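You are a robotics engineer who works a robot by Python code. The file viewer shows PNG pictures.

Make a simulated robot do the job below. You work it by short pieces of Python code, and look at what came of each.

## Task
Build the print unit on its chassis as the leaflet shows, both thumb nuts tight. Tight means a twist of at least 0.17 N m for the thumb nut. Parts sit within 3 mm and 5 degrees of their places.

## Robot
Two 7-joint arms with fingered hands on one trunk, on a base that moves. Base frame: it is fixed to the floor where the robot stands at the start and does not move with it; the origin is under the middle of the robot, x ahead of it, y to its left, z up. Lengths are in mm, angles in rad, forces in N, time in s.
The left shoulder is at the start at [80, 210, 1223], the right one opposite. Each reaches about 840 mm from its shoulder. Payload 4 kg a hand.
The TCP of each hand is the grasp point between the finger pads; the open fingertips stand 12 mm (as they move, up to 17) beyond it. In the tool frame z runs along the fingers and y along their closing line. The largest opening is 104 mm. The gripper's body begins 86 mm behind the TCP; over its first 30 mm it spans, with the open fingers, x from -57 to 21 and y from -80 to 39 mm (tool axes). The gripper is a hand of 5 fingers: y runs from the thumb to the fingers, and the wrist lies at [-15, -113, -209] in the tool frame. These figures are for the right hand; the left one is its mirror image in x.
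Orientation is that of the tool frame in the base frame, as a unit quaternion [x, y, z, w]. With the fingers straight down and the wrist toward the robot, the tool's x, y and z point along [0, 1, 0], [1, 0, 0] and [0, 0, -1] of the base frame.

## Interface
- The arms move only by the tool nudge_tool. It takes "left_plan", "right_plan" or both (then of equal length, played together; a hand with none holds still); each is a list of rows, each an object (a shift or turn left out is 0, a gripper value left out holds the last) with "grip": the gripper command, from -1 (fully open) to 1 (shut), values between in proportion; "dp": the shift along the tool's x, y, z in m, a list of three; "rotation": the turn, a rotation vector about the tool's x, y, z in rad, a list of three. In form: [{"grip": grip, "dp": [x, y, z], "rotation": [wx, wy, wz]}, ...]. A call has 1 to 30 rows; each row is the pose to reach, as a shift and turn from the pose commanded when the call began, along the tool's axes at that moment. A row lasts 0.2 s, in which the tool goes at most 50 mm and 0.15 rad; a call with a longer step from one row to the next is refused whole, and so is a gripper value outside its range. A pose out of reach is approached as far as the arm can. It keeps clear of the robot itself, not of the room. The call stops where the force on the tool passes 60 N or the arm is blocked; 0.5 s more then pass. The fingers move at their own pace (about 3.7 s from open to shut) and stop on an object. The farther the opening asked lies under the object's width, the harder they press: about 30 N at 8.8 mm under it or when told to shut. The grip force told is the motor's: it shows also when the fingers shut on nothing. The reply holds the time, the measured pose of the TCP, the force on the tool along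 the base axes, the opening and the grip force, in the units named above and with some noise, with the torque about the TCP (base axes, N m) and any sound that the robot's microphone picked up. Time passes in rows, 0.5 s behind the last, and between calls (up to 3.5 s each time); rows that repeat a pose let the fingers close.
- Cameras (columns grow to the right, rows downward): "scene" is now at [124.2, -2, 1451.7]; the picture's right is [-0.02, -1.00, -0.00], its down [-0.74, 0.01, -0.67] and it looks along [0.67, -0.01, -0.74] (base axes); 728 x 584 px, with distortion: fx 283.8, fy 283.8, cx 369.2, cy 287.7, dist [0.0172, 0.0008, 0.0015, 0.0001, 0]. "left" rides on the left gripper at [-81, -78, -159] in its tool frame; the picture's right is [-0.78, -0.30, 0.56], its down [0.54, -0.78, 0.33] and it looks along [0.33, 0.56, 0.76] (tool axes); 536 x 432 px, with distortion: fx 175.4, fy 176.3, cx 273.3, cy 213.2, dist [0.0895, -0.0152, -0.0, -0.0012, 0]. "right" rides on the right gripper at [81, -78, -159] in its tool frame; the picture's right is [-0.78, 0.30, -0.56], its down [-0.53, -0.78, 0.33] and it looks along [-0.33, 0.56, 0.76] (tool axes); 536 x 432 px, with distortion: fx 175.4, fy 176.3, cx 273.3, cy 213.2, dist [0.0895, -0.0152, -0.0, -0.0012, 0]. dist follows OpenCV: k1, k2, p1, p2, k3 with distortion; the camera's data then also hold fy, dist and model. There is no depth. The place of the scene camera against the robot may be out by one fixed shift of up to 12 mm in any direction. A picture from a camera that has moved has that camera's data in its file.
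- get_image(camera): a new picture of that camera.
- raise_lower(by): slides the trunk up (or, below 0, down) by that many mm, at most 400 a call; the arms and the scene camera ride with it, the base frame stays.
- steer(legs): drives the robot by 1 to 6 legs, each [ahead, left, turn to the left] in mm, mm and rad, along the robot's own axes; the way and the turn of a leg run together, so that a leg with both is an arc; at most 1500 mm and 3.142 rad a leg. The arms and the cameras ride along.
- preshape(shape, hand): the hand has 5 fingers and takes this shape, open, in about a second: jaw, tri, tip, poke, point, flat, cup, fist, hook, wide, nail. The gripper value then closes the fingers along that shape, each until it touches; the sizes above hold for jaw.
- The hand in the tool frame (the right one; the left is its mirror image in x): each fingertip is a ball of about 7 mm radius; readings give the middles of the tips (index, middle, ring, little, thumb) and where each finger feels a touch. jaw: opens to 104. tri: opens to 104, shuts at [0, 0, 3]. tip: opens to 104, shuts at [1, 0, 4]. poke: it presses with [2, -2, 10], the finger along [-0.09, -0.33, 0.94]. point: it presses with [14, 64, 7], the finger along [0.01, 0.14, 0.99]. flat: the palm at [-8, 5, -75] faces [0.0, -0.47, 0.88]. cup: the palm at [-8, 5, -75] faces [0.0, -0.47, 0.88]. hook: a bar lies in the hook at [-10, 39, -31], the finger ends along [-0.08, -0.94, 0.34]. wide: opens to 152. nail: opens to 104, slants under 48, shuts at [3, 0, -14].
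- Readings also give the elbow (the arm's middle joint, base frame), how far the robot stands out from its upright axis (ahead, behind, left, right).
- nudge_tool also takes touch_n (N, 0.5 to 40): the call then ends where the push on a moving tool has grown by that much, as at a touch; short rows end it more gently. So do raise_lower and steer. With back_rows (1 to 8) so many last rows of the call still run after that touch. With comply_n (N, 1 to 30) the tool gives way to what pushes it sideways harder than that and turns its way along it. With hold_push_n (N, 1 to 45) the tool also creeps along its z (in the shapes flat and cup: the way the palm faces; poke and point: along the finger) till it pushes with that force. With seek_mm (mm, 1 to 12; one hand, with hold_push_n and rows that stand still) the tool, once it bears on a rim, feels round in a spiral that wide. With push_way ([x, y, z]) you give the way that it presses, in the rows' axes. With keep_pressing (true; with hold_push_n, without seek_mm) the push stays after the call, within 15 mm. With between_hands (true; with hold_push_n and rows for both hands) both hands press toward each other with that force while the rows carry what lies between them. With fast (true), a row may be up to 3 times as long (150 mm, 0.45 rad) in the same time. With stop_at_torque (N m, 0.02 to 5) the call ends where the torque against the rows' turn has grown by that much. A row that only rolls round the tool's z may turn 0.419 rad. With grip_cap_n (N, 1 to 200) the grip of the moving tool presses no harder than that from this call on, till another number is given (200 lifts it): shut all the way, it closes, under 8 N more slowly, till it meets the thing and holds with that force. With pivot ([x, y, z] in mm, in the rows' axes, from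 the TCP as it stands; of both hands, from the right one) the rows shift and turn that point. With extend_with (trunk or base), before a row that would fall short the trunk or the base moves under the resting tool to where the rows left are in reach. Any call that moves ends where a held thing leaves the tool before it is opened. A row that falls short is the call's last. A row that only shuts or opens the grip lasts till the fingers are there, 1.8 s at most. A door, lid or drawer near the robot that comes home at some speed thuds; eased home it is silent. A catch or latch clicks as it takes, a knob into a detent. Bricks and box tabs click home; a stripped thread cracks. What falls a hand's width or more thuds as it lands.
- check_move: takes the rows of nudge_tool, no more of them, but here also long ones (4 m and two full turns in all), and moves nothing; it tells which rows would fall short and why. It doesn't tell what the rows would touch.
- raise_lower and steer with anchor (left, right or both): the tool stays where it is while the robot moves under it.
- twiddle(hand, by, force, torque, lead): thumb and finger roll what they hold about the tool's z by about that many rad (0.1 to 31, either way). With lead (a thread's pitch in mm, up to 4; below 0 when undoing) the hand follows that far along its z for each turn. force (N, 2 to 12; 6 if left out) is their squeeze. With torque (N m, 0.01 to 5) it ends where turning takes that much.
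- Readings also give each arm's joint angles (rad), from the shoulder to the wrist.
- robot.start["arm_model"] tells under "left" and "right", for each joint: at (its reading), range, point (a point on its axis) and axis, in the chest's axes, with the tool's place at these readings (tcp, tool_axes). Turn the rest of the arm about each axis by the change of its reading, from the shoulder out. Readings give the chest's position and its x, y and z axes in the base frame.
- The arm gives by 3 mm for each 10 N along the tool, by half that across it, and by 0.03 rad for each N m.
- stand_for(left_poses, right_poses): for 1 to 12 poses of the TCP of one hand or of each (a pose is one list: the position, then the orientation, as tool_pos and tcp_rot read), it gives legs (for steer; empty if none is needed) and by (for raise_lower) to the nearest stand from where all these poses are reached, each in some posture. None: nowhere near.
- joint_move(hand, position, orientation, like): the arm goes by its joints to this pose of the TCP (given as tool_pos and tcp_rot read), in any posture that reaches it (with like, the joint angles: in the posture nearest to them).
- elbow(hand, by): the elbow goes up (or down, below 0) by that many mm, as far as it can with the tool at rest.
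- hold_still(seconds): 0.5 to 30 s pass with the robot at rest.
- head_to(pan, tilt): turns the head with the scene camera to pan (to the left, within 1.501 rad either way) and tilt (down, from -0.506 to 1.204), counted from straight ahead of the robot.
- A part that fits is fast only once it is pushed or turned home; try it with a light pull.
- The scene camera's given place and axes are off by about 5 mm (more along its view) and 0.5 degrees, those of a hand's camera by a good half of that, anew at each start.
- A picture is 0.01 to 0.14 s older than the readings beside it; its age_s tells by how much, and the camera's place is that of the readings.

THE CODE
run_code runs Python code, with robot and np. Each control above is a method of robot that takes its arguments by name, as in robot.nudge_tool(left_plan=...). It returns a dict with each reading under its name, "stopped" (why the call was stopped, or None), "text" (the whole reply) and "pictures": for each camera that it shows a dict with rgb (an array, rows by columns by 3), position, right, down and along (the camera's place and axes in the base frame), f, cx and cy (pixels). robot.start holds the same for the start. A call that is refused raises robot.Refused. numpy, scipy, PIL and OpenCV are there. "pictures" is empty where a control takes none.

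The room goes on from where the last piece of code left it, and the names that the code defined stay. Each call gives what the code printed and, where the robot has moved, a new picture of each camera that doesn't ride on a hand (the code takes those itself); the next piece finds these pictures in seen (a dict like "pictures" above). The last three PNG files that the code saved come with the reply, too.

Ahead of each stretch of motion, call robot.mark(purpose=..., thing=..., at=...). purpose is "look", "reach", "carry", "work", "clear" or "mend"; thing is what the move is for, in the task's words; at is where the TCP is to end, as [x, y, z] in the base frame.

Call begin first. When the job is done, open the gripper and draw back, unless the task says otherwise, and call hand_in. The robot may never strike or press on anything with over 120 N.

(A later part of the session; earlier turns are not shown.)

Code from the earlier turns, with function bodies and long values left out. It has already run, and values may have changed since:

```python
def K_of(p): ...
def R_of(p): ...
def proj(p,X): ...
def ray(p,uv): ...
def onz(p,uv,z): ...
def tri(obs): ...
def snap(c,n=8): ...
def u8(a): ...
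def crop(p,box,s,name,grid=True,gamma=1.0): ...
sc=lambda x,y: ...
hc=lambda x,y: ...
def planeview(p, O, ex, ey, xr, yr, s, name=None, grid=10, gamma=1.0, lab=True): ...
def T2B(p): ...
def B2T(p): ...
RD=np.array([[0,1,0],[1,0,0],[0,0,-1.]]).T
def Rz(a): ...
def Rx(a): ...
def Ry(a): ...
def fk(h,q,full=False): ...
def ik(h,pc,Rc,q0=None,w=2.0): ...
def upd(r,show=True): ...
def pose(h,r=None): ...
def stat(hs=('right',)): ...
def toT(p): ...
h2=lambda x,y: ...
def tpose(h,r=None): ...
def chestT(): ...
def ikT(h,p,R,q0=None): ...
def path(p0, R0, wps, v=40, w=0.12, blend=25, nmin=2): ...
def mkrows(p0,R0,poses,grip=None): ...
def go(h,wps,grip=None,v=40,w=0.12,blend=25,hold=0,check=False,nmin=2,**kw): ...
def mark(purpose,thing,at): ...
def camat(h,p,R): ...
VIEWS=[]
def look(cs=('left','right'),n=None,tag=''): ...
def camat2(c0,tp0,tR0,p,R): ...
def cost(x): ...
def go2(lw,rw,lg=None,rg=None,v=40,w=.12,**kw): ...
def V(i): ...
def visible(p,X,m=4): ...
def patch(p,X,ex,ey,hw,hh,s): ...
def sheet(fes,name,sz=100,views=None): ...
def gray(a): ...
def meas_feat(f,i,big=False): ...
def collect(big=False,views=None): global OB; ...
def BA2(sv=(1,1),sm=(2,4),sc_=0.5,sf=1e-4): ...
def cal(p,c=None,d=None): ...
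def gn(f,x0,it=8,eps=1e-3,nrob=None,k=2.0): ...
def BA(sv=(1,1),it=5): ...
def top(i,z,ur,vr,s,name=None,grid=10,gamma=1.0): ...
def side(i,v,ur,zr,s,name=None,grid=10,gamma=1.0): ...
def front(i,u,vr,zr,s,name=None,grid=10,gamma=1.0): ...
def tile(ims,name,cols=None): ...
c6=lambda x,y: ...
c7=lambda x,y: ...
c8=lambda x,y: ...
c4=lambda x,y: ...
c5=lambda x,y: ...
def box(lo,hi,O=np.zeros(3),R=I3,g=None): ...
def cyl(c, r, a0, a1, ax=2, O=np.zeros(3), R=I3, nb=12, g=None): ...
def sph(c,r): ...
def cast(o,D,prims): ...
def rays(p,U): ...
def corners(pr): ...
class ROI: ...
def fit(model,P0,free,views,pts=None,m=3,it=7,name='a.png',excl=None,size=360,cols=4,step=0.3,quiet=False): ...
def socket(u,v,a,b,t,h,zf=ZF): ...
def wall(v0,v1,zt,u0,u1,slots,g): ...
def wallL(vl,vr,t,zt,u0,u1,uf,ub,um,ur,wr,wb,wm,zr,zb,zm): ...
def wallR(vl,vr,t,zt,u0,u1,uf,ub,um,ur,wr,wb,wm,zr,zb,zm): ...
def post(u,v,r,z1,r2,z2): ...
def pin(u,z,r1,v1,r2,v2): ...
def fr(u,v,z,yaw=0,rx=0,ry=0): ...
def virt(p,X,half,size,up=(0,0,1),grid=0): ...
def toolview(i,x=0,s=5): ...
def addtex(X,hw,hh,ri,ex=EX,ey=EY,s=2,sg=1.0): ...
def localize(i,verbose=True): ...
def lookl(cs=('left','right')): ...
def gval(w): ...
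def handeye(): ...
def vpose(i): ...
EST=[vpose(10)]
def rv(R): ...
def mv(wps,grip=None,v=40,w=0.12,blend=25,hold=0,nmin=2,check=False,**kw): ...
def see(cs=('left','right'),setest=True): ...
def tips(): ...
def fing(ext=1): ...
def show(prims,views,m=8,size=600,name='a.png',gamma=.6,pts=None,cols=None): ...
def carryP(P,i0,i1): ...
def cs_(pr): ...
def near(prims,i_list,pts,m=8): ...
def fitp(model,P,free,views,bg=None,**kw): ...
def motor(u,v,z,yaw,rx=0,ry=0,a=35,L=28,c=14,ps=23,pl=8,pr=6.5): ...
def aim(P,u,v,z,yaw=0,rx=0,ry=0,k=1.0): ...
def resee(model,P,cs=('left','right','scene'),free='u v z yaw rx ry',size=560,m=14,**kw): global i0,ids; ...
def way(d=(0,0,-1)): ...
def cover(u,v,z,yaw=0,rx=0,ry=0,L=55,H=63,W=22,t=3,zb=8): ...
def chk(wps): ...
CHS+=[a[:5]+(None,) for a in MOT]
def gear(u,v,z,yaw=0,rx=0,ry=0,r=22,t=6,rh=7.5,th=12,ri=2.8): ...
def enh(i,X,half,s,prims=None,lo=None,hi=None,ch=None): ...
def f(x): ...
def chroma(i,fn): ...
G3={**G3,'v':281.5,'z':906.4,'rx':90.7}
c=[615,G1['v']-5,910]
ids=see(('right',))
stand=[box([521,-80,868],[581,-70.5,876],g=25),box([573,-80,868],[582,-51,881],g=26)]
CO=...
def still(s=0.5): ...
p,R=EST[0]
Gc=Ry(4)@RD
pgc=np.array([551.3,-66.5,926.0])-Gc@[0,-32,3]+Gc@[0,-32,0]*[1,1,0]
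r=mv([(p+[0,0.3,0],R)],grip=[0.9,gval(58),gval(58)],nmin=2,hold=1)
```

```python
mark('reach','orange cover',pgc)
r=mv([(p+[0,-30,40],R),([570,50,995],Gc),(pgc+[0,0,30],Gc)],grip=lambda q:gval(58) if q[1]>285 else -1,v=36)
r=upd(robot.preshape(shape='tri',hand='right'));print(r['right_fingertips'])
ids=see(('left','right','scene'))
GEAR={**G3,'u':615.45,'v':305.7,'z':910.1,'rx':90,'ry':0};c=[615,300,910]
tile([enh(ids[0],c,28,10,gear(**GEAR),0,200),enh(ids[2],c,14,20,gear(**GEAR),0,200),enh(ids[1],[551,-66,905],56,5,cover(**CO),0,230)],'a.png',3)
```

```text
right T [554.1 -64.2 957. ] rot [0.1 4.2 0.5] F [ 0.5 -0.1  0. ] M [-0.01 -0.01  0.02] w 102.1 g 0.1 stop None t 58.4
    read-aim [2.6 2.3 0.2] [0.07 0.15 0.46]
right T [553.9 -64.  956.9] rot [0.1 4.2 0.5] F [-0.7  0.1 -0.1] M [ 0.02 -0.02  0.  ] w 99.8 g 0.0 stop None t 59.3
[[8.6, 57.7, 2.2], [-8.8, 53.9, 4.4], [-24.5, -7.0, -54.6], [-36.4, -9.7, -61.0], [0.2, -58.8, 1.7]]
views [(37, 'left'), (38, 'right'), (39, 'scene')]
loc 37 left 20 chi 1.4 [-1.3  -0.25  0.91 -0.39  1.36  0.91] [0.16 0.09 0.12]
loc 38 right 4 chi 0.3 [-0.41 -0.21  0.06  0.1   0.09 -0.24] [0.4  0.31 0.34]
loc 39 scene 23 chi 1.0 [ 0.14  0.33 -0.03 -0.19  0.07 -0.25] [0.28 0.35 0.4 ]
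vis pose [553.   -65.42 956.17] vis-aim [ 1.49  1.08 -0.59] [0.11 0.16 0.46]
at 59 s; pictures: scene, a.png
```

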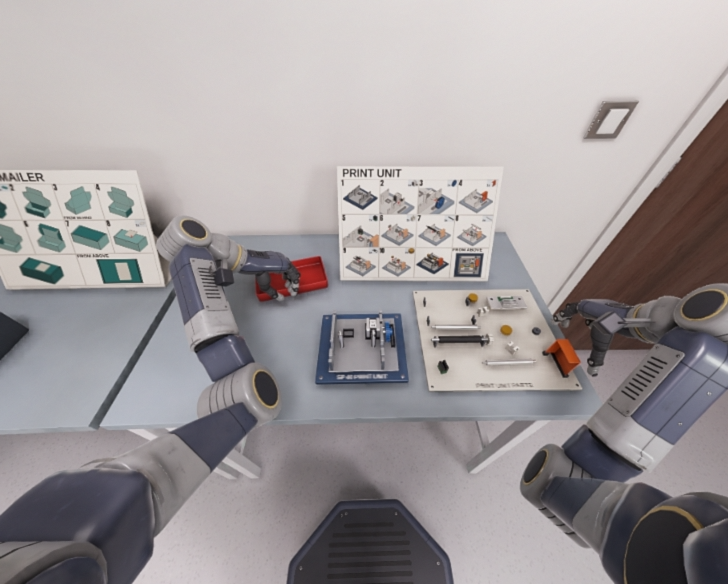

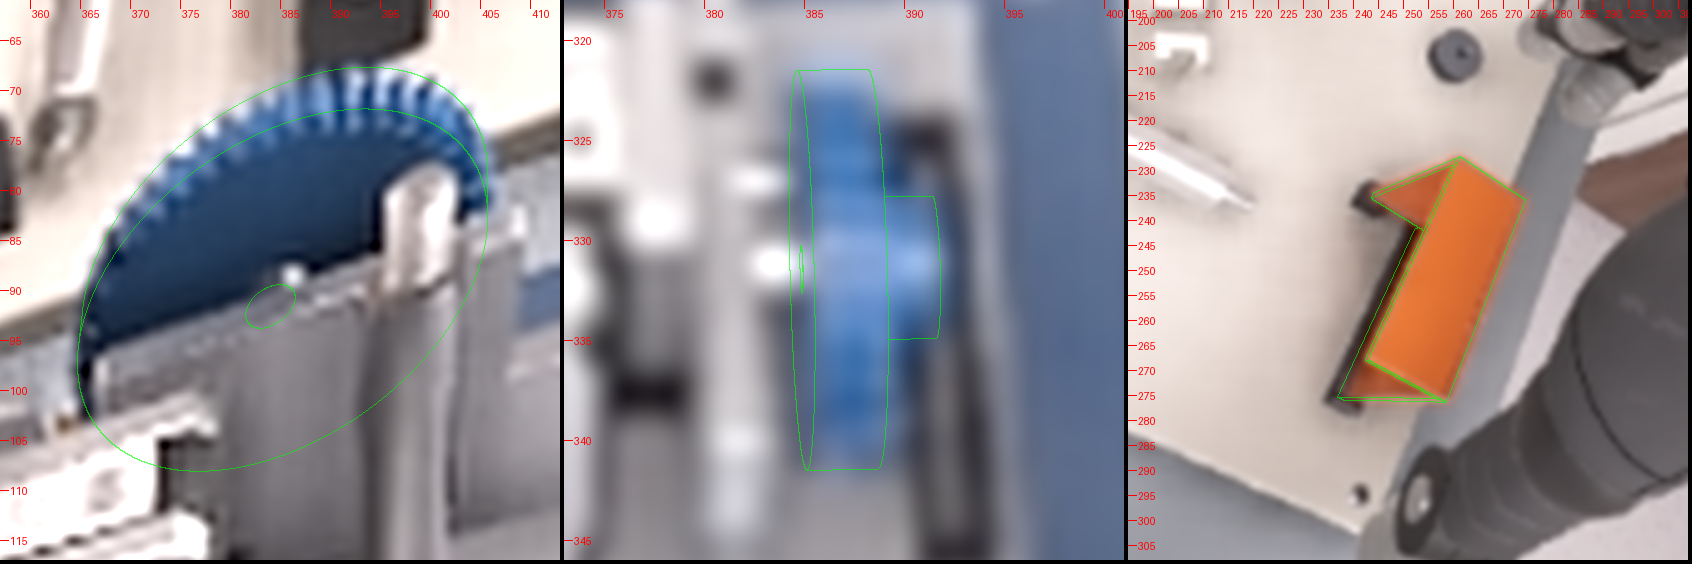

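```python
CHS+=gear(**GEAR)
C1=fitp(cover,CO,'u v',[38],bg=stand,name=None,m=2,excl=fing())
pgc2=pgc+[C1['u']-CO['u'],(C1['v']-CO['v'])*.7,0.3]
r=mv([(pgc2,Gc)],grip=gval(62),v=6,hold=0)
print(r['right_fingertips'])
r=mv(None,grip=1,hold=1,grip_cap_n=24);print(r['right_fingertips'])
ids=see(('right','scene'),False)
tp=tips();show([sph(tp[k],7) for k in (0,1,4)]+cover(**CO),ids,size=750,m=14)
```

```text
rms 11.8 u=551.52(0.12) v=-75.74(0.08)
right T [552.2 -67.6 927.8] rot [-0.3  3.7 -0.1] F [ 0.1 -0.5  0.2] M [-0.01  0.03  0.  ] w 62.2 g 0.1 stop None t 61.0
    read-aim [ 0.4 -0.9  0.7] [-0.32 -0.28 -0.1 ]
[[9.5, 38.7, 3.8], [-8.3, 38.2, 4.3], [-25.1, -7.2, -56.6], [-37.0, -9.4, -61.5], [-0.4, -39.0, 2.9]]
right T [551.7 -67.3 927.8] rot [-0.4  3.3 -0. ] F [ 2.7 -0.5 -0.8] M [-0.02 -0.29  0.03] w 45.4 g 24.1 stop None t 62.5
    {'left_mean force': [0.07, -0.02, 0.14], 'right_mean force': [1.54, -0.23, 0.13], 'right_touch': [[8.5, 27.9, 4.0], [-9.7, 27.5, 3.9], None, None, [-0.5, -25.7, 0.0]]}
    read-aim [-0.  -0.6  0.7] [-0.36 -0.7  -0.01]
[[8.0, 32.5, 3.5], [-9.4, 31.8, 4.1], [-25.1, -7.2, -62.0], [-36.2, -8.4, -66.6], [-0.5, -29.5, 3.7]]
views [(40, 'right'), (41, 'scene')]
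loc 40 right 3 chi 0.3 [ 0.04 -0.25  0.07  0.14  0.   -0.22] [0.54 0.31 0.39]
loc 41 scene 24 chi 1.4 [ 0.07  0.15 -0.13 -0.03 -0.1   0.05] [0.27 0.34 0.4 ]
vis pose [552.2  -67.5  926.96] vis-aim [ 0.46 -0.85 -0.1 ] [-0.37 -0.59  0.04]
at 62 s; pictures: scene, a.png
```

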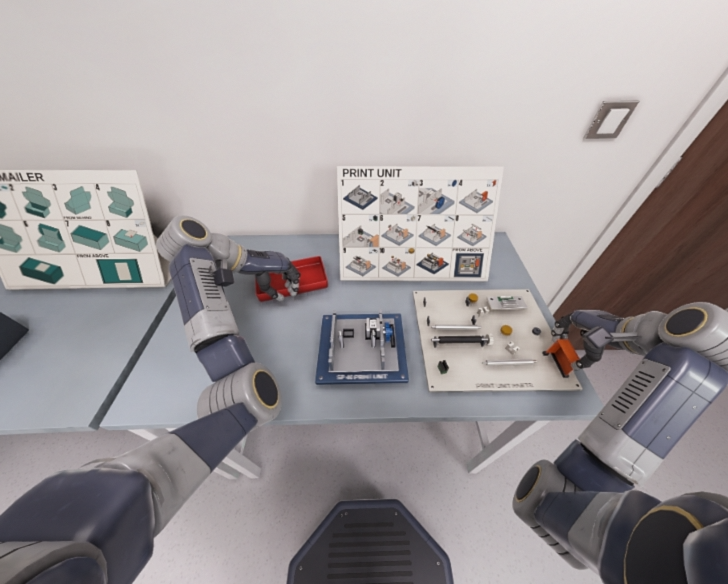

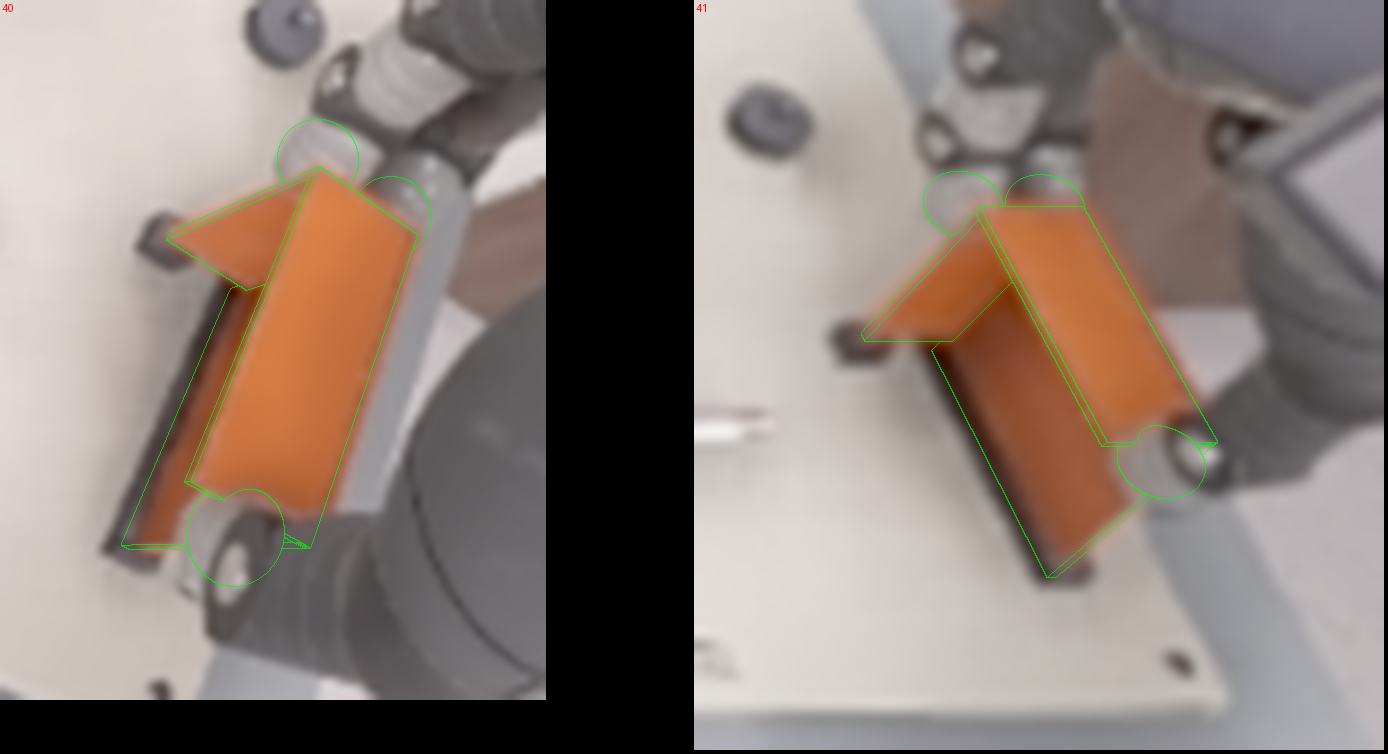

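```python
e0=vpose(40);C1={**CO,'u':551.5,'v':-75.7}
p,R=EST[0];t=aim(C1,625.5,281,894)
mark('carry','orange cover',t[0]+[0,7,-18])
r=mv([(p+[0,0,22],R)],v=7);print(r['right_fingertips'])
assert r['right_width']>42 and sum(a is not None for a in r['right_touch'])>=3
r=mv([(p+[0,10,58],R),(t[0]+[-8,-45,32],t[1]),t],v=26,blend=18);print(r['right_fingertips'])
i0=e0
C2=resee(cover,C1)
```

```text
right T [552.6 -67.5 946.5] rot [-0.3  3.7 -0.1] F [ 0.1 -0.5 -0.9] M [ 0.02  0.01 -0.02] w 14.7 g 0.1 stop stopped in row 4 (right hand): the held thing left the tool; the commanded pose is now the measured one t 63.6
    {'stopped in row 4 (right hand)': 'the held thing left the tool; the commanded pose is now the measured one'}
    read-aim [ 0.8 -0.9 -2.6] [-0.32 -0.28 -0.1 ]
[[8.4, 15.0, 3.6], [-9.7, 13.7, 2.9], [-25.2, -7.3, -56.9], [-36.6, -7.9, -63.8], [0.2, -11.5, 2.5]]
Traceback (most recent call last):
  File "code48", line 6, in <module>
    assert r['right_width']>42 and sum(a is not None for a in r['right_touch'])>=3
           ^^^^^^^^^^^^^^^^^^^^^^^^^^^^^^^^^^^^^^^^^^^^^^^^^^^^^^^^^^^^^^^^^^^^^^^
AssertionError
at 64 s; pictures: scene
```

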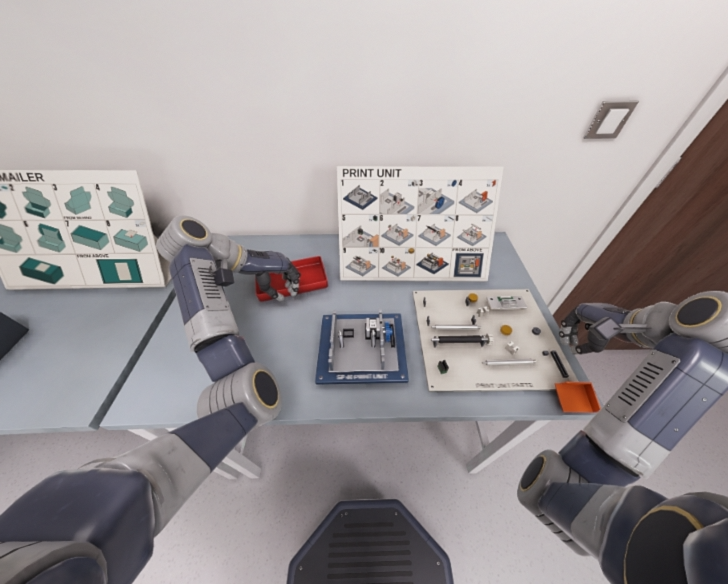

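```python
ids=see(('right','scene'))
tile([crop(VIEWS[ids[0]],(130,200,290,400),5,None),crop(VIEWS[ids[1]],(530,345,620,435),10,None)],'a.png')
```

```text
views [(42, 'right'), (43, 'scene')]
loc 42 right 4 chi 0.3 [ 0.48 -0.12  0.7  -0.04 -0.29  0.07] [0.39 0.3  0.33]
loc 43 scene 23 chi 1.0 [ 0.11  0.32  0.01 -0.15  0.06 -0.32] [0.27 0.36 0.4 ]
vis pose [551.54 -67.3  946.53] vis-aim [-1.04  0.21  0.03] [0.05 0.03 0.04]
at 64 s; pictures: a.png
```

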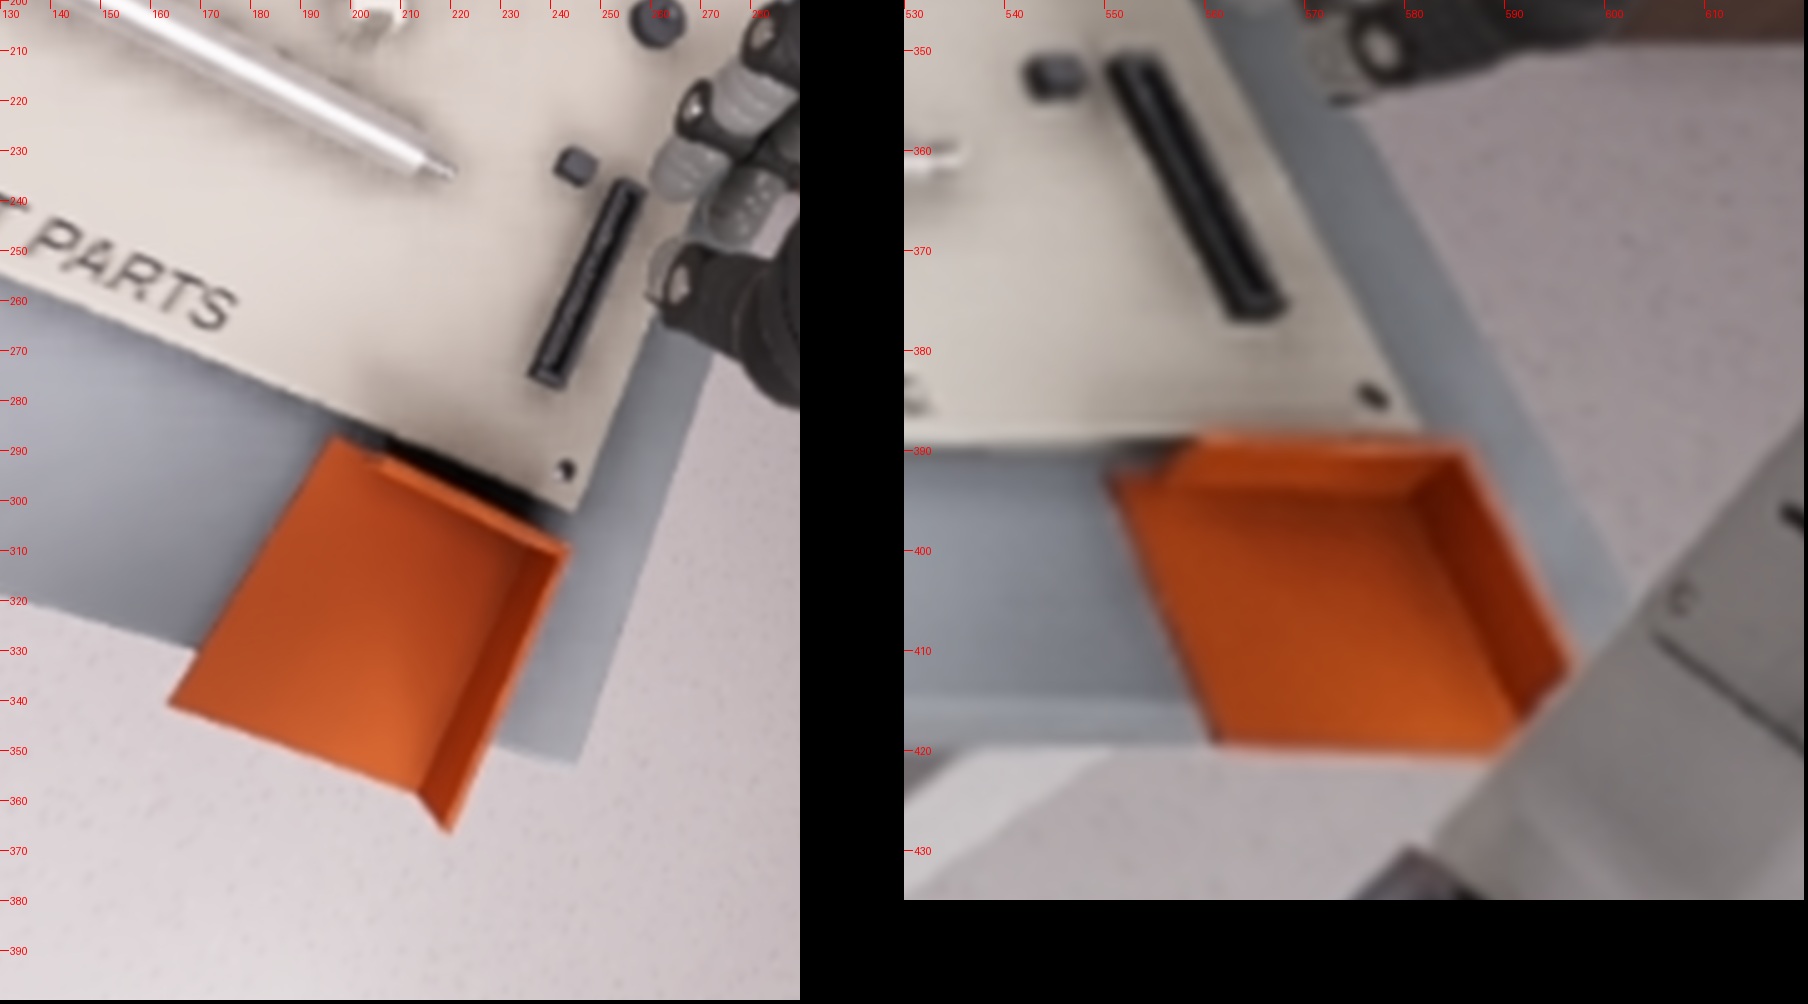

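```python
a=lambda x,y:(V(42),(130+x/5,200+y/5));b=lambda x,y:(V(43),(530+(x-904)/10,345+y/10))
print('wall/roof top corner',tri([a(570,547),b(1467,443)]))
print('roof front top',tri([a(449,834),b(1578,662)]))
print('plate back bottom',tri([a(333,433),b(1106,472)]))
print('plate front bottom',tri([a(166,704),b(1210,744)]))
print('table corner',tri([a(579,766),(V(2),hc(337,891)),(V(39),(605.5,415))]))
def cover(u,v,z,yaw=0,rx=0,ry=0,L=55,H=63,W=22,t=3,zb=8):
    O,R=fr(u,v,z,yaw,rx,ry)
    return [box([-L/2,-t/2,0],[L/2,t/2,H-.01],O,R,g=20),box([-L/2,-t/2+.01,H-t],[L/2,W-t/2,H],O,R,g=21),box([L/2-t,t/2,zb],[L/2,W-t/2,H-t],O,R,g=22)]
def cov_env(zt=861,ue=447,**k): return cover(**k)+[box([ue,-110,zt-25],[900,400,zt],g=27),box([499.5,-98,zt],[775,218,868],g=28)]
P0=dict(u=466,v=-32,z=862.5,yaw=0,rx=90,ry=-2,L=54,H=61,W=22,t=2.5,zb=10,zt=861,ue=447)
CL=fit(cov_env,P0,'u v z ry H W t zb ue',[42,43],pts=cs_(cov_env(**P0)[:3]),it=14,size=700,m=3)
```

```text
wall/roof top corner (array([488.743, -94.475, 884.075]), [array([0.1, 0.2]), array([-0.1, -0. ])])
roof front top (array([440.036, -81.672, 901.483]), [array([-1.2, -2. ]), array([1.4, 0.3])])
plate back bottom (array([492.01 , -34.168, 862.195]), [array([0. , 0.1]), array([-0., -0.])])
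plate front bottom (array([438.513, -31.3  , 861.343]), [array([-0.2, -0.7]), array([0.4, 0.2])])
table corner (array([ 448.114, -129.774,  855.635]), [array([-1.8, -1. ]), array([ 0.5, -0.7]), array([1.8, 0.3])])
rms 15.1 u=466.09(0.06) v=-32.04(0.10) z=866.47(0.17) ry=-2.55(0.07) H=59.67(0.13) W=22.96(0.23) t=2.21(0.07) zb=7.13(0.37) ue=447.26(0.11)
at 64 s; pictures: a.png
```

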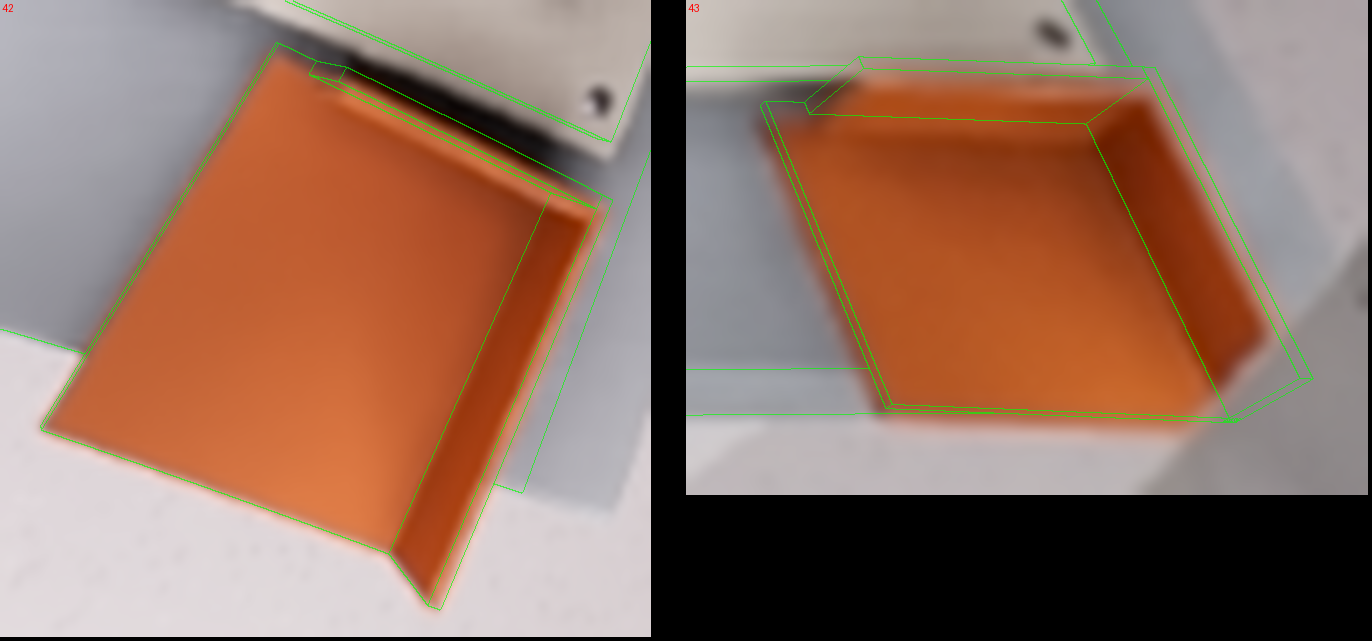

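```python
def orange(a): return 200*np.clip((a[...,0]-a[...,2])/(a[...,0]+a[...,2]+20),0,0.55)/0.55
def fitc(model,P,free,views,fn,**kw):
    old={i:VIEWS[i]['rgb'] for i in views};name=kw.pop('name','a.png');size=kw.pop('size',600)
    for i in views: VIEWS[i]['rgb']=np.stack([fn(old[i]),0.4*gray(old[i]),0*gray(old[i])],-1)
    try: P=fit(model,P,free,views,name=None,**kw)
    finally:
        for i in views: VIEWS[i]['rgb']=old[i]
    if name: show(model(**P),views,size=size,name=name)
    return P
ored=lambda a:(a[...,0]-a[...,2])*1.2
CL=fitc(cover,dict(u=465,v=-32.5,z=862,yaw=0,rx=90,ry=-2.5,L=54,H=61,W=22,t=2.5,zb=10),'u v z ry zb W',[42,43],ored,it=12)
print(rv(fr(0,0,0,0,90,CL['ry'])[1]@Rx(-90)))
Gk=Rx(23)@RD;Gq=Rx(-67)@RD
chk([([489,-75,905],Gk),([489,-76,881],Gk),([500,-60,960],Gk),([600,150,1020],Gq),([650,300,990],Gq),([650,305,922],Gq)])
print(ikT('right',[650,305,922],Gq));print(ikT('right',[650,305,990],Gq)[:2]);print(ikT('right',[489,-76,881],Gk))
```

```text
rms 8.6 u=465.37(0.04) v=-32.68(0.08) z=862.53(0.14) ry=-2.61(0.05) zb=7.52(0.25) W=23.08(0.19)
[ 0.    -0.    -2.614]
every row is in reach
(array([-0.475,  0.799, -0.791,  0.929, -0.688, -1.949,  0.396]), np.float64(0.056566929885563), array([[ 218.204,  138.06 , 1293.683],
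       [ 218.192,  138.083, 1223.682],
       [ 275.441,  168.068, 1160.927],
       [ 406.652,  220.824, 1004.486],
       [ 442.116,  310.809, 1020.366],
       [ 536.469,  491.682, 1017.602],
       [ 578.681,  440.211,  995.752]]))
(array([-0.529,  0.817, -0.592,  1.072, -0.883, -1.987,  0.16 ]), np.float64(0.051877302426758976))
(array([ 0.852,  0.344,  0.323,  1.638,  0.685, -1.922, -0.753]), np.float64(0.009882896947448327), array([[ 218.204,  138.06 , 1293.683],
       [ 218.226,  138.104, 1223.682],
       [ 238.427,  115.346, 1138.897],
       [ 278.346,   80.065,  934.852],
       [ 306.096,    3.805,  989.827],
       [ 375.535, -171.482, 1067.801],
       [ 417.71 , -149.675, 1016.28 ]]))
at 64 s; pictures: scene, a.png
```

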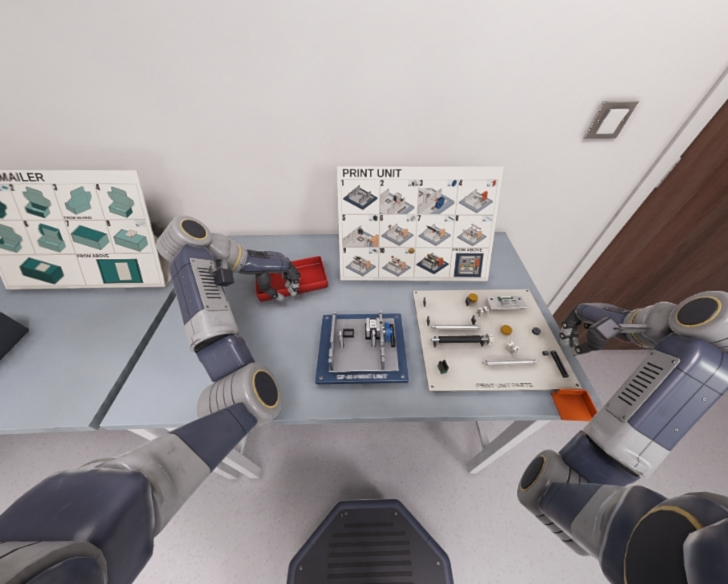

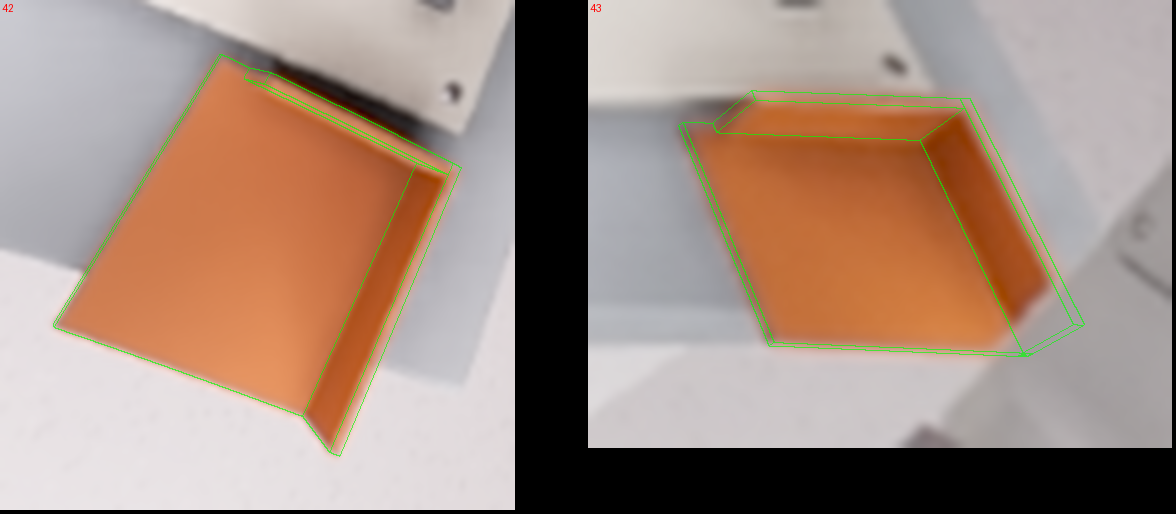

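```python
CL={**CL,'W':22.5}
Oc,Rc=fr(CL['u'],CL['v'],CL['z'],0,90,CL['ry'])
Gk=Rz(-2.6)@Rx(23)@RD
cpt=np.array([27-1.25,21.25-5.5,61-2.5-13.3])
pk=Oc+Rc@cpt-Gk@[0,0,3.5];print(pk)
mark('mend','orange cover',pk)
r=mv([(pk+[0,0,24],Gk)],grip=gval(17),v=20);print(r['right_fingertips'])
ir,=see(('right',))
tp=tips();C1=fitc(cover,CL,'u v',[ir],ored,excl=fing(3)+[sph(EST[0][0]+EST[0][1]@[0,-26,-50],25)],name=None)
show([sph(tp[k],7) for k in (0,1,4)]+cover(**C1),[ir],size=850,m=14)
```

```text
[488.969 -80.37  881.505]
right T [489.9 -81.2 906.4] rot [23.  -0.5 -2.4] F [-0.2 -0.3  0. ] M [ 0.01  0.   -0.02] w 16.1 g 0.1 stop None t 65.5
    read-aim [ 0.9 -0.8  0.9] [-0.03 -0.03  0.13]
[[8.7, 14.9, 4.2], [-9.2, 14.9, 3.9], [-25.0, -6.3, -55.1], [-36.5, -7.6, -62.6], [0.4, -15.7, 2.6]]
views [(44, 'right')]
loc 44 right 7 chi 0.7 [ 0.05 -0.28  0.48  0.86 -0.54 -0.04] [0.35 0.31 0.31]
vis pose [489.55 -80.89 904.96] vis-aim [ 0.58 -0.52 -0.55] [ 0.04 -0.15  0.11]
rms 6.0 u=465.31(0.05) v=-33.58(0.02)
at 65 s; pictures: scene, a.png
```

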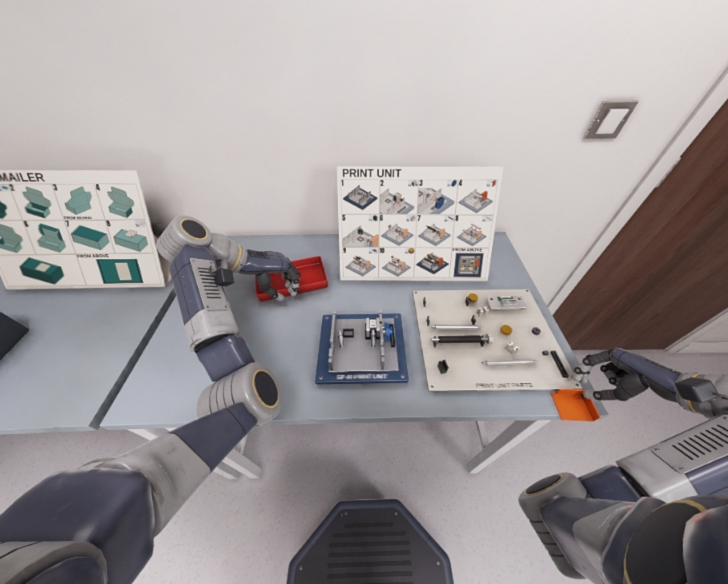

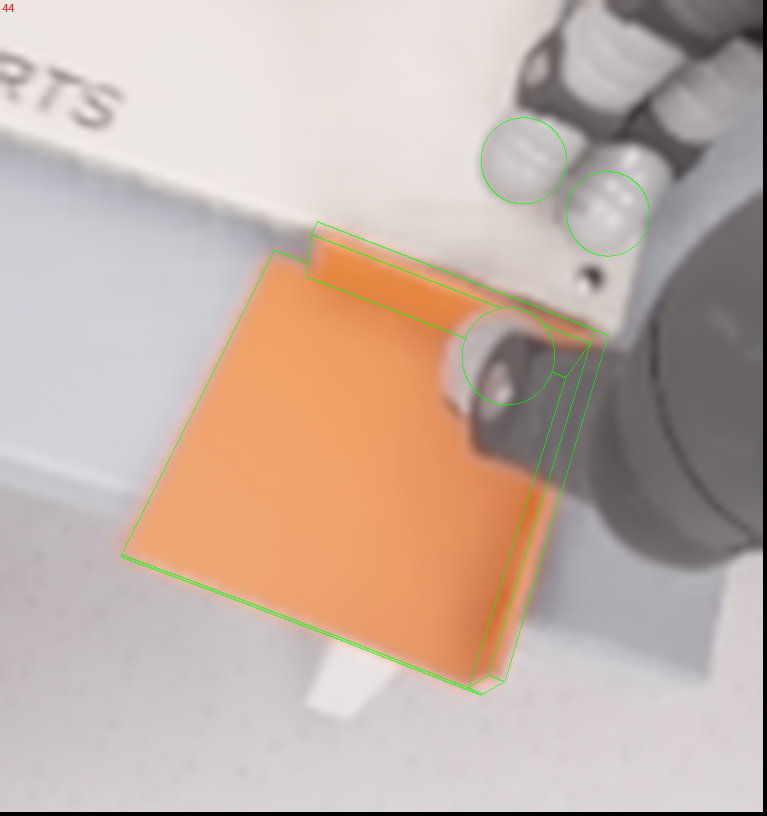

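```python
ex44=fing(3)+[sph(EST[0][0]+EST[0][1]@[0,-26,-50],25)]
C1=fitc(cover,CL,'u v z ry zb W H L t',[42,43,44],ored,excl=lambda i:ex44 if i==44 else ([sph([432,-100,882],17)] if i==43 else None),it=12)
print(tri([(V(42),(130+577/5,200+512/5)),(V(43),(530+(1425-904)/10,345+43))]))
```

```text
rms 7.3 u=465.27(0.03) v=-33.21(0.04) z=861.50(0.08) ry=-2.54(0.03) zb=8.76(0.10) W=23.88(0.16) H=60.77(0.08) L=54.30(0.05) t=2.32(0.05)
(array([497.175, -99.252, 869.456]), [array([-0.1, -0.3]), array([0.2, 0.1])])
at 65 s; pictures: a.png
```

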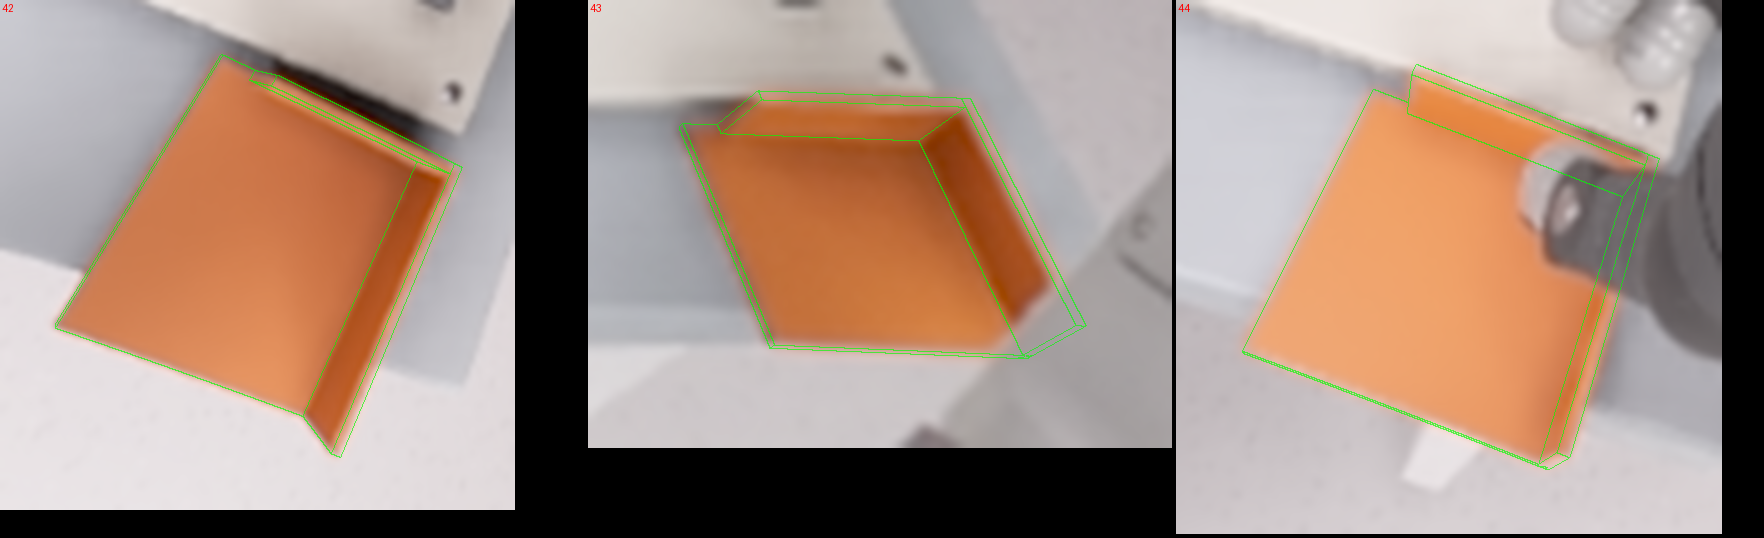

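```python
pk=np.array([488.6,-80.4,880.6])
r=mv([(pk,Gk)],grip=gval(13),v=3.5,touch_n=2.5);print(r['right_fingertips'])
ids=see(('right','scene'))
tp=tips();print(tp)
show([sph(tp[k],7) for k in (0,1,4)]+cover(**C1),ids,size=800,m=10)
```

```text
right T [489.  -81.4 882.4] rot [23.  -0.5 -2.4] F [0.2 1.  0.6] M [ 0.01  0.   -0.01] w 12.5 g 0.2 stop stopped in row 9 (right hand): the force on the tool changed by as much as was asked; the commanded pose now lies on the row's line, as far along as the tool got t 68.0
    {'stopped in row 9 (right hand)': "the force on the tool changed by as much as was asked; the commanded pose now lies on the row's line, as far along as the tool got"}
    read-aim [ 0.4 -1.   1.8] [-0.03 -0.03  0.13]
[[8.9, 13.5, 3.9], [-8.8, 14.4, 3.8], [-25.0, -6.3, -55.1], [-37.5, -8.7, -60.8], [-0.4, -14.1, 2.6]]
views [(45, 'right'), (46, 'scene')]
loc 45 right 6 chi 1.0 [ 0.89  0.23  0.59  0.31 -0.49 -0.26] [0.35 0.34 0.3 ]
loc 46 scene 22 chi 0.9 [ 0.13  0.31 -0.13 -0.1  -0.04 -0.29] [0.27 0.36 0.41]
vis pose [488.76 -80.3  883.05] vis-aim [-0.25  1.14  0.65] [-0.05 -0.01  0.04]
[[ 502.665  -71.168  882.934]
 [ 502.875  -87.533  876.133]
 [ 480.554 -124.478  924.06 ]
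 [ 477.573 -138.097  924.44 ]
 [ 474.707  -79.059  880.492]]
at 68 s; pictures: scene, a.png
```

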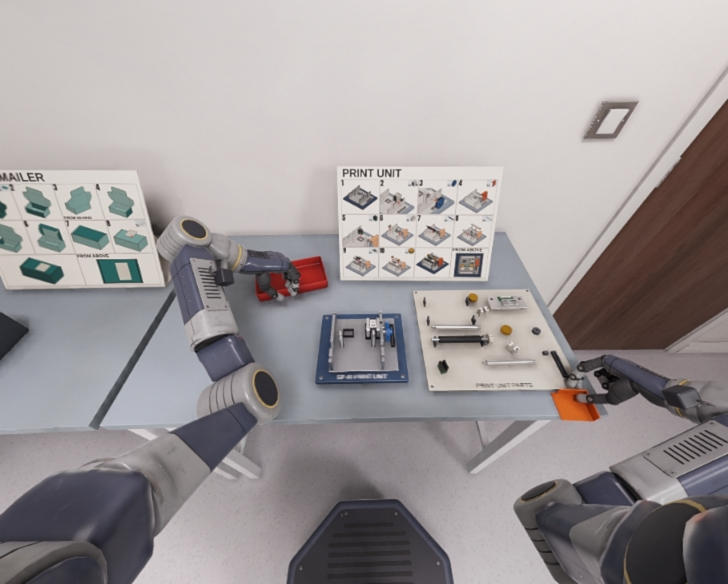

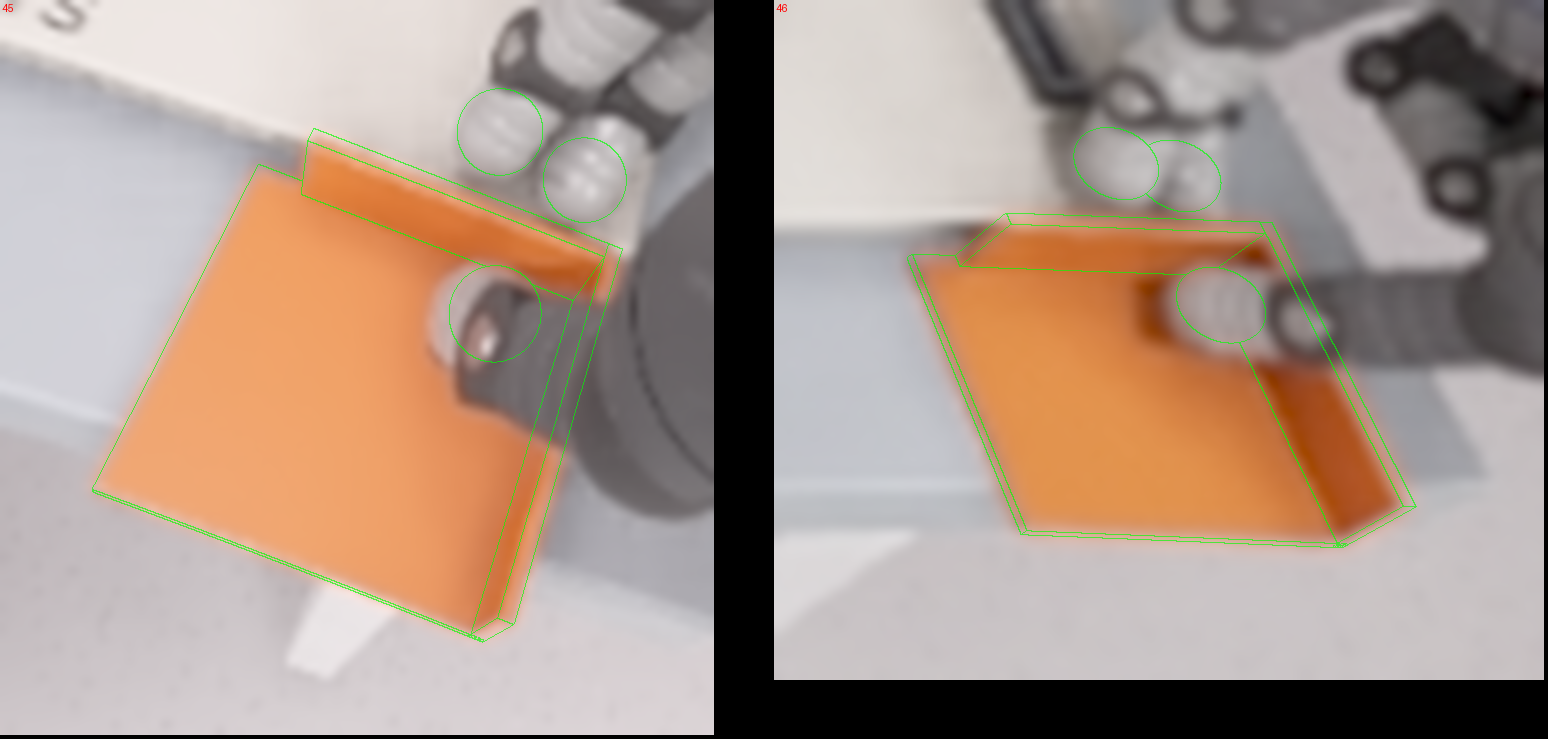

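```python
Gk=Rz(-3.2)@Rx(22)@RD
r=mv([([480.3,-79.4,883.0],Gk),([479.8,-79.2,879.8],Gk)],grip=gval(9),v=2,blend=1,touch_n=3);print(r['right_fingertips'])
ids=see(('right','scene'))
tp=tips();print(tp)
ex=fing(3)+[sph(EST[0][0]+EST[0][1]@[0,-26,-50],25)]
C2=fitc(cover,{**C1,'W':23,'L':54,'H':61,'z':861.7},'u v ry',ids,ored,excl=ex,name=None,m=6,it=14)
show([sph(tp[k],7) for k in (0,1,4)]+cover(**C2),ids,size=800,m=10)
```

```text
right T [479.5 -78.5 880.7] rot [22.  -0.8 -3.5] F [-1.2  0.8 -0.2] M [-0.03  0.01  0.01] w 8.6 g 0.0 stop None t 70.0
    read-aim [-0.3  0.7  0.9] [ 0.   -0.09 -0.34]
[[8.1, 11.7, 4.2], [-8.4, 12.6, 4.2], [-25.0, -6.3, -55.1], [-36.2, -7.9, -62.0], [-0.1, -11.8, 3.7]]
views [(47, 'right'), (48, 'scene')]
loc 47 right 6 chi 1.0 [ 0.56 -0.44 -0.71 -0.16 -0.24 -0.09] [0.34 0.34 0.3 ]
loc 48 scene 23 chi 0.9 [ 0.16  0.35 -0.04 -0.17  0.06 -0.31] [0.27 0.36 0.4 ]
vis pose [478.88 -78.56 879.24] vis-aim [-0.92  0.64 -0.56] [ 0.09  0.11 -0.31]
[[ 491.109  -70.203  878.367]
 [ 491.059  -85.518  872.163]
 [ 469.992 -121.972  920.912]
 [ 467.606 -134.823  923.099]
 [ 467.171  -76.537  875.797]]
rms 9.9 u=459.53(0.03) v=-33.23(0.04) ry=-3.15(0.07)
at 70 s; pictures: scene, a.png
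```

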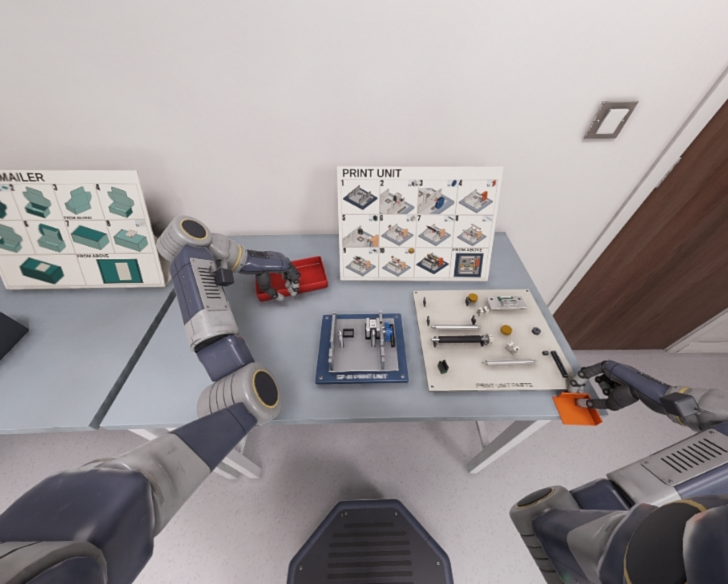

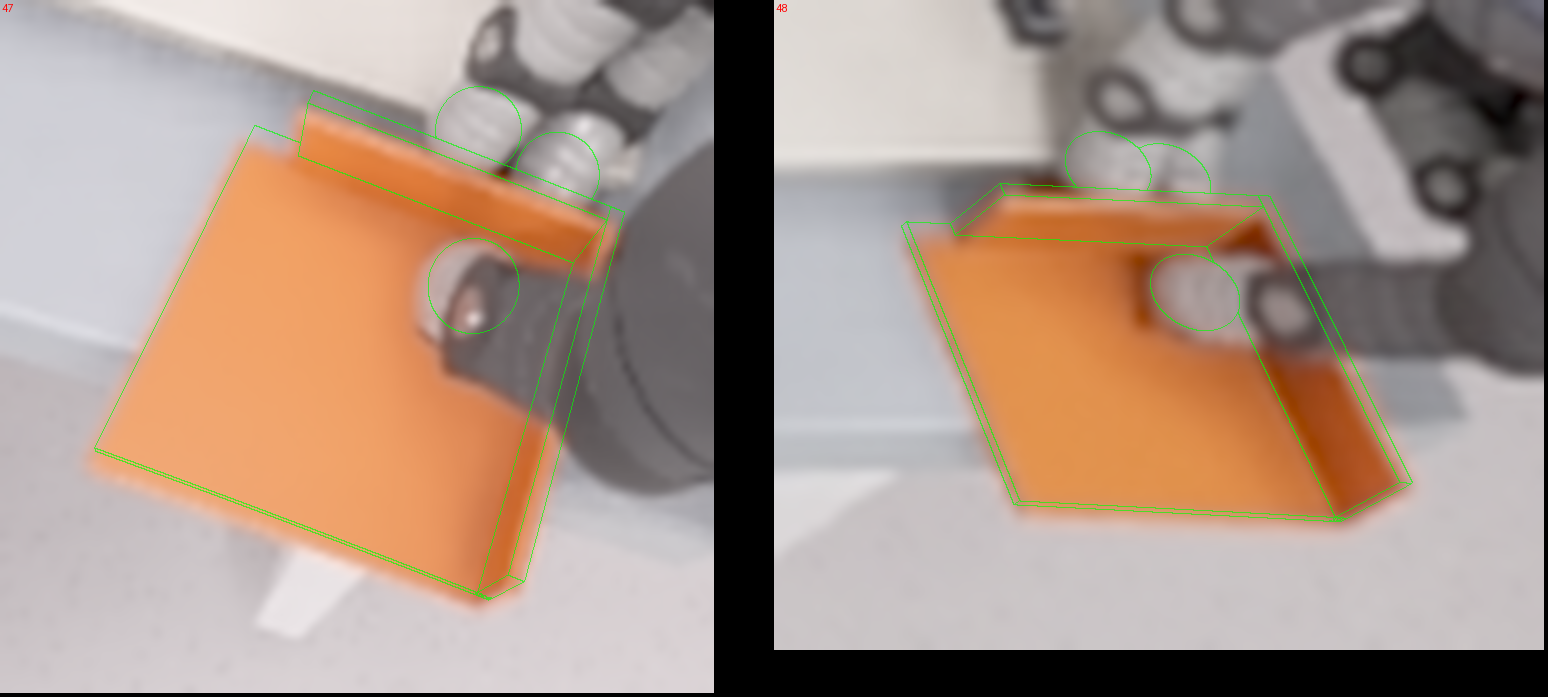

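```python
p,R=EST[0]
r=mv([(p+[1.5,0,0.4],R)],grip=1,hold=3,grip_cap_n=14);print(r['right_fingertips'])
ids=see(('right','scene'))
tp=tips();ex=fing(3)+[sph(EST[0][0]+EST[0][1]@[0,-26,-50],25)]
C2=fitc(cover,{**C2,'u':456.5,'ry':-2.5},'u v ry yaw',ids,ored,excl=ex,name=None,m=3,it=14)
show([sph(tp[k],7) for k in (0,1,4)]+cover(**C2),ids,size=800,m=10)
```

```text
right T [481.2 -78.8 881.2] rot [22.  -0.8 -3.5] F [ 0.5 -0.8  0.3] M [ 0.01  0.01 -0.03] w 0.0 g 13.8 stop None t 71.6
    {'left_mean force': [0.19, 0.04, -0.19], 'right_mean force': [0.34, 0.02, -0.01], 'right_touch': [[8.5, 1.6, 4.2], [-9.2, 1.7, 3.5], None, None, [0.3, -1.0, 3.5]]}
    read-aim [ 0.8 -0.3  1.6] [-0.09 -0.2  -0.04]
[[9.8, 5.7, 3.2], [-9.5, 6.4, 3.3], [-24.8, -7.1, -62.2], [-35.9, -7.0, -68.7], [-0.2, -6.7, 1.8]]
views [(49, 'right'), (50, 'scene')]
loc 49 right 5 chi 0.9 [-0.78  0.04 -0.88  0.07  0.13  0.21] [0.41 0.35 0.34]
loc 50 scene 22 chi 0.9 [ 0.13  0.27 -0.07 -0.11 -0.02 -0.23] [0.27 0.36 0.41]
vis pose [481.11 -78.68 878.66] vis-aim [ 0.74 -0.13 -0.98] [-0.09 -0.12  0.02]
rms 6.3 u=453.89(0.04) v=-33.72(0.02) ry=-0.48(0.04) yaw=-4.99(0.13)
at 72 s; pictures: scene, a.png
```

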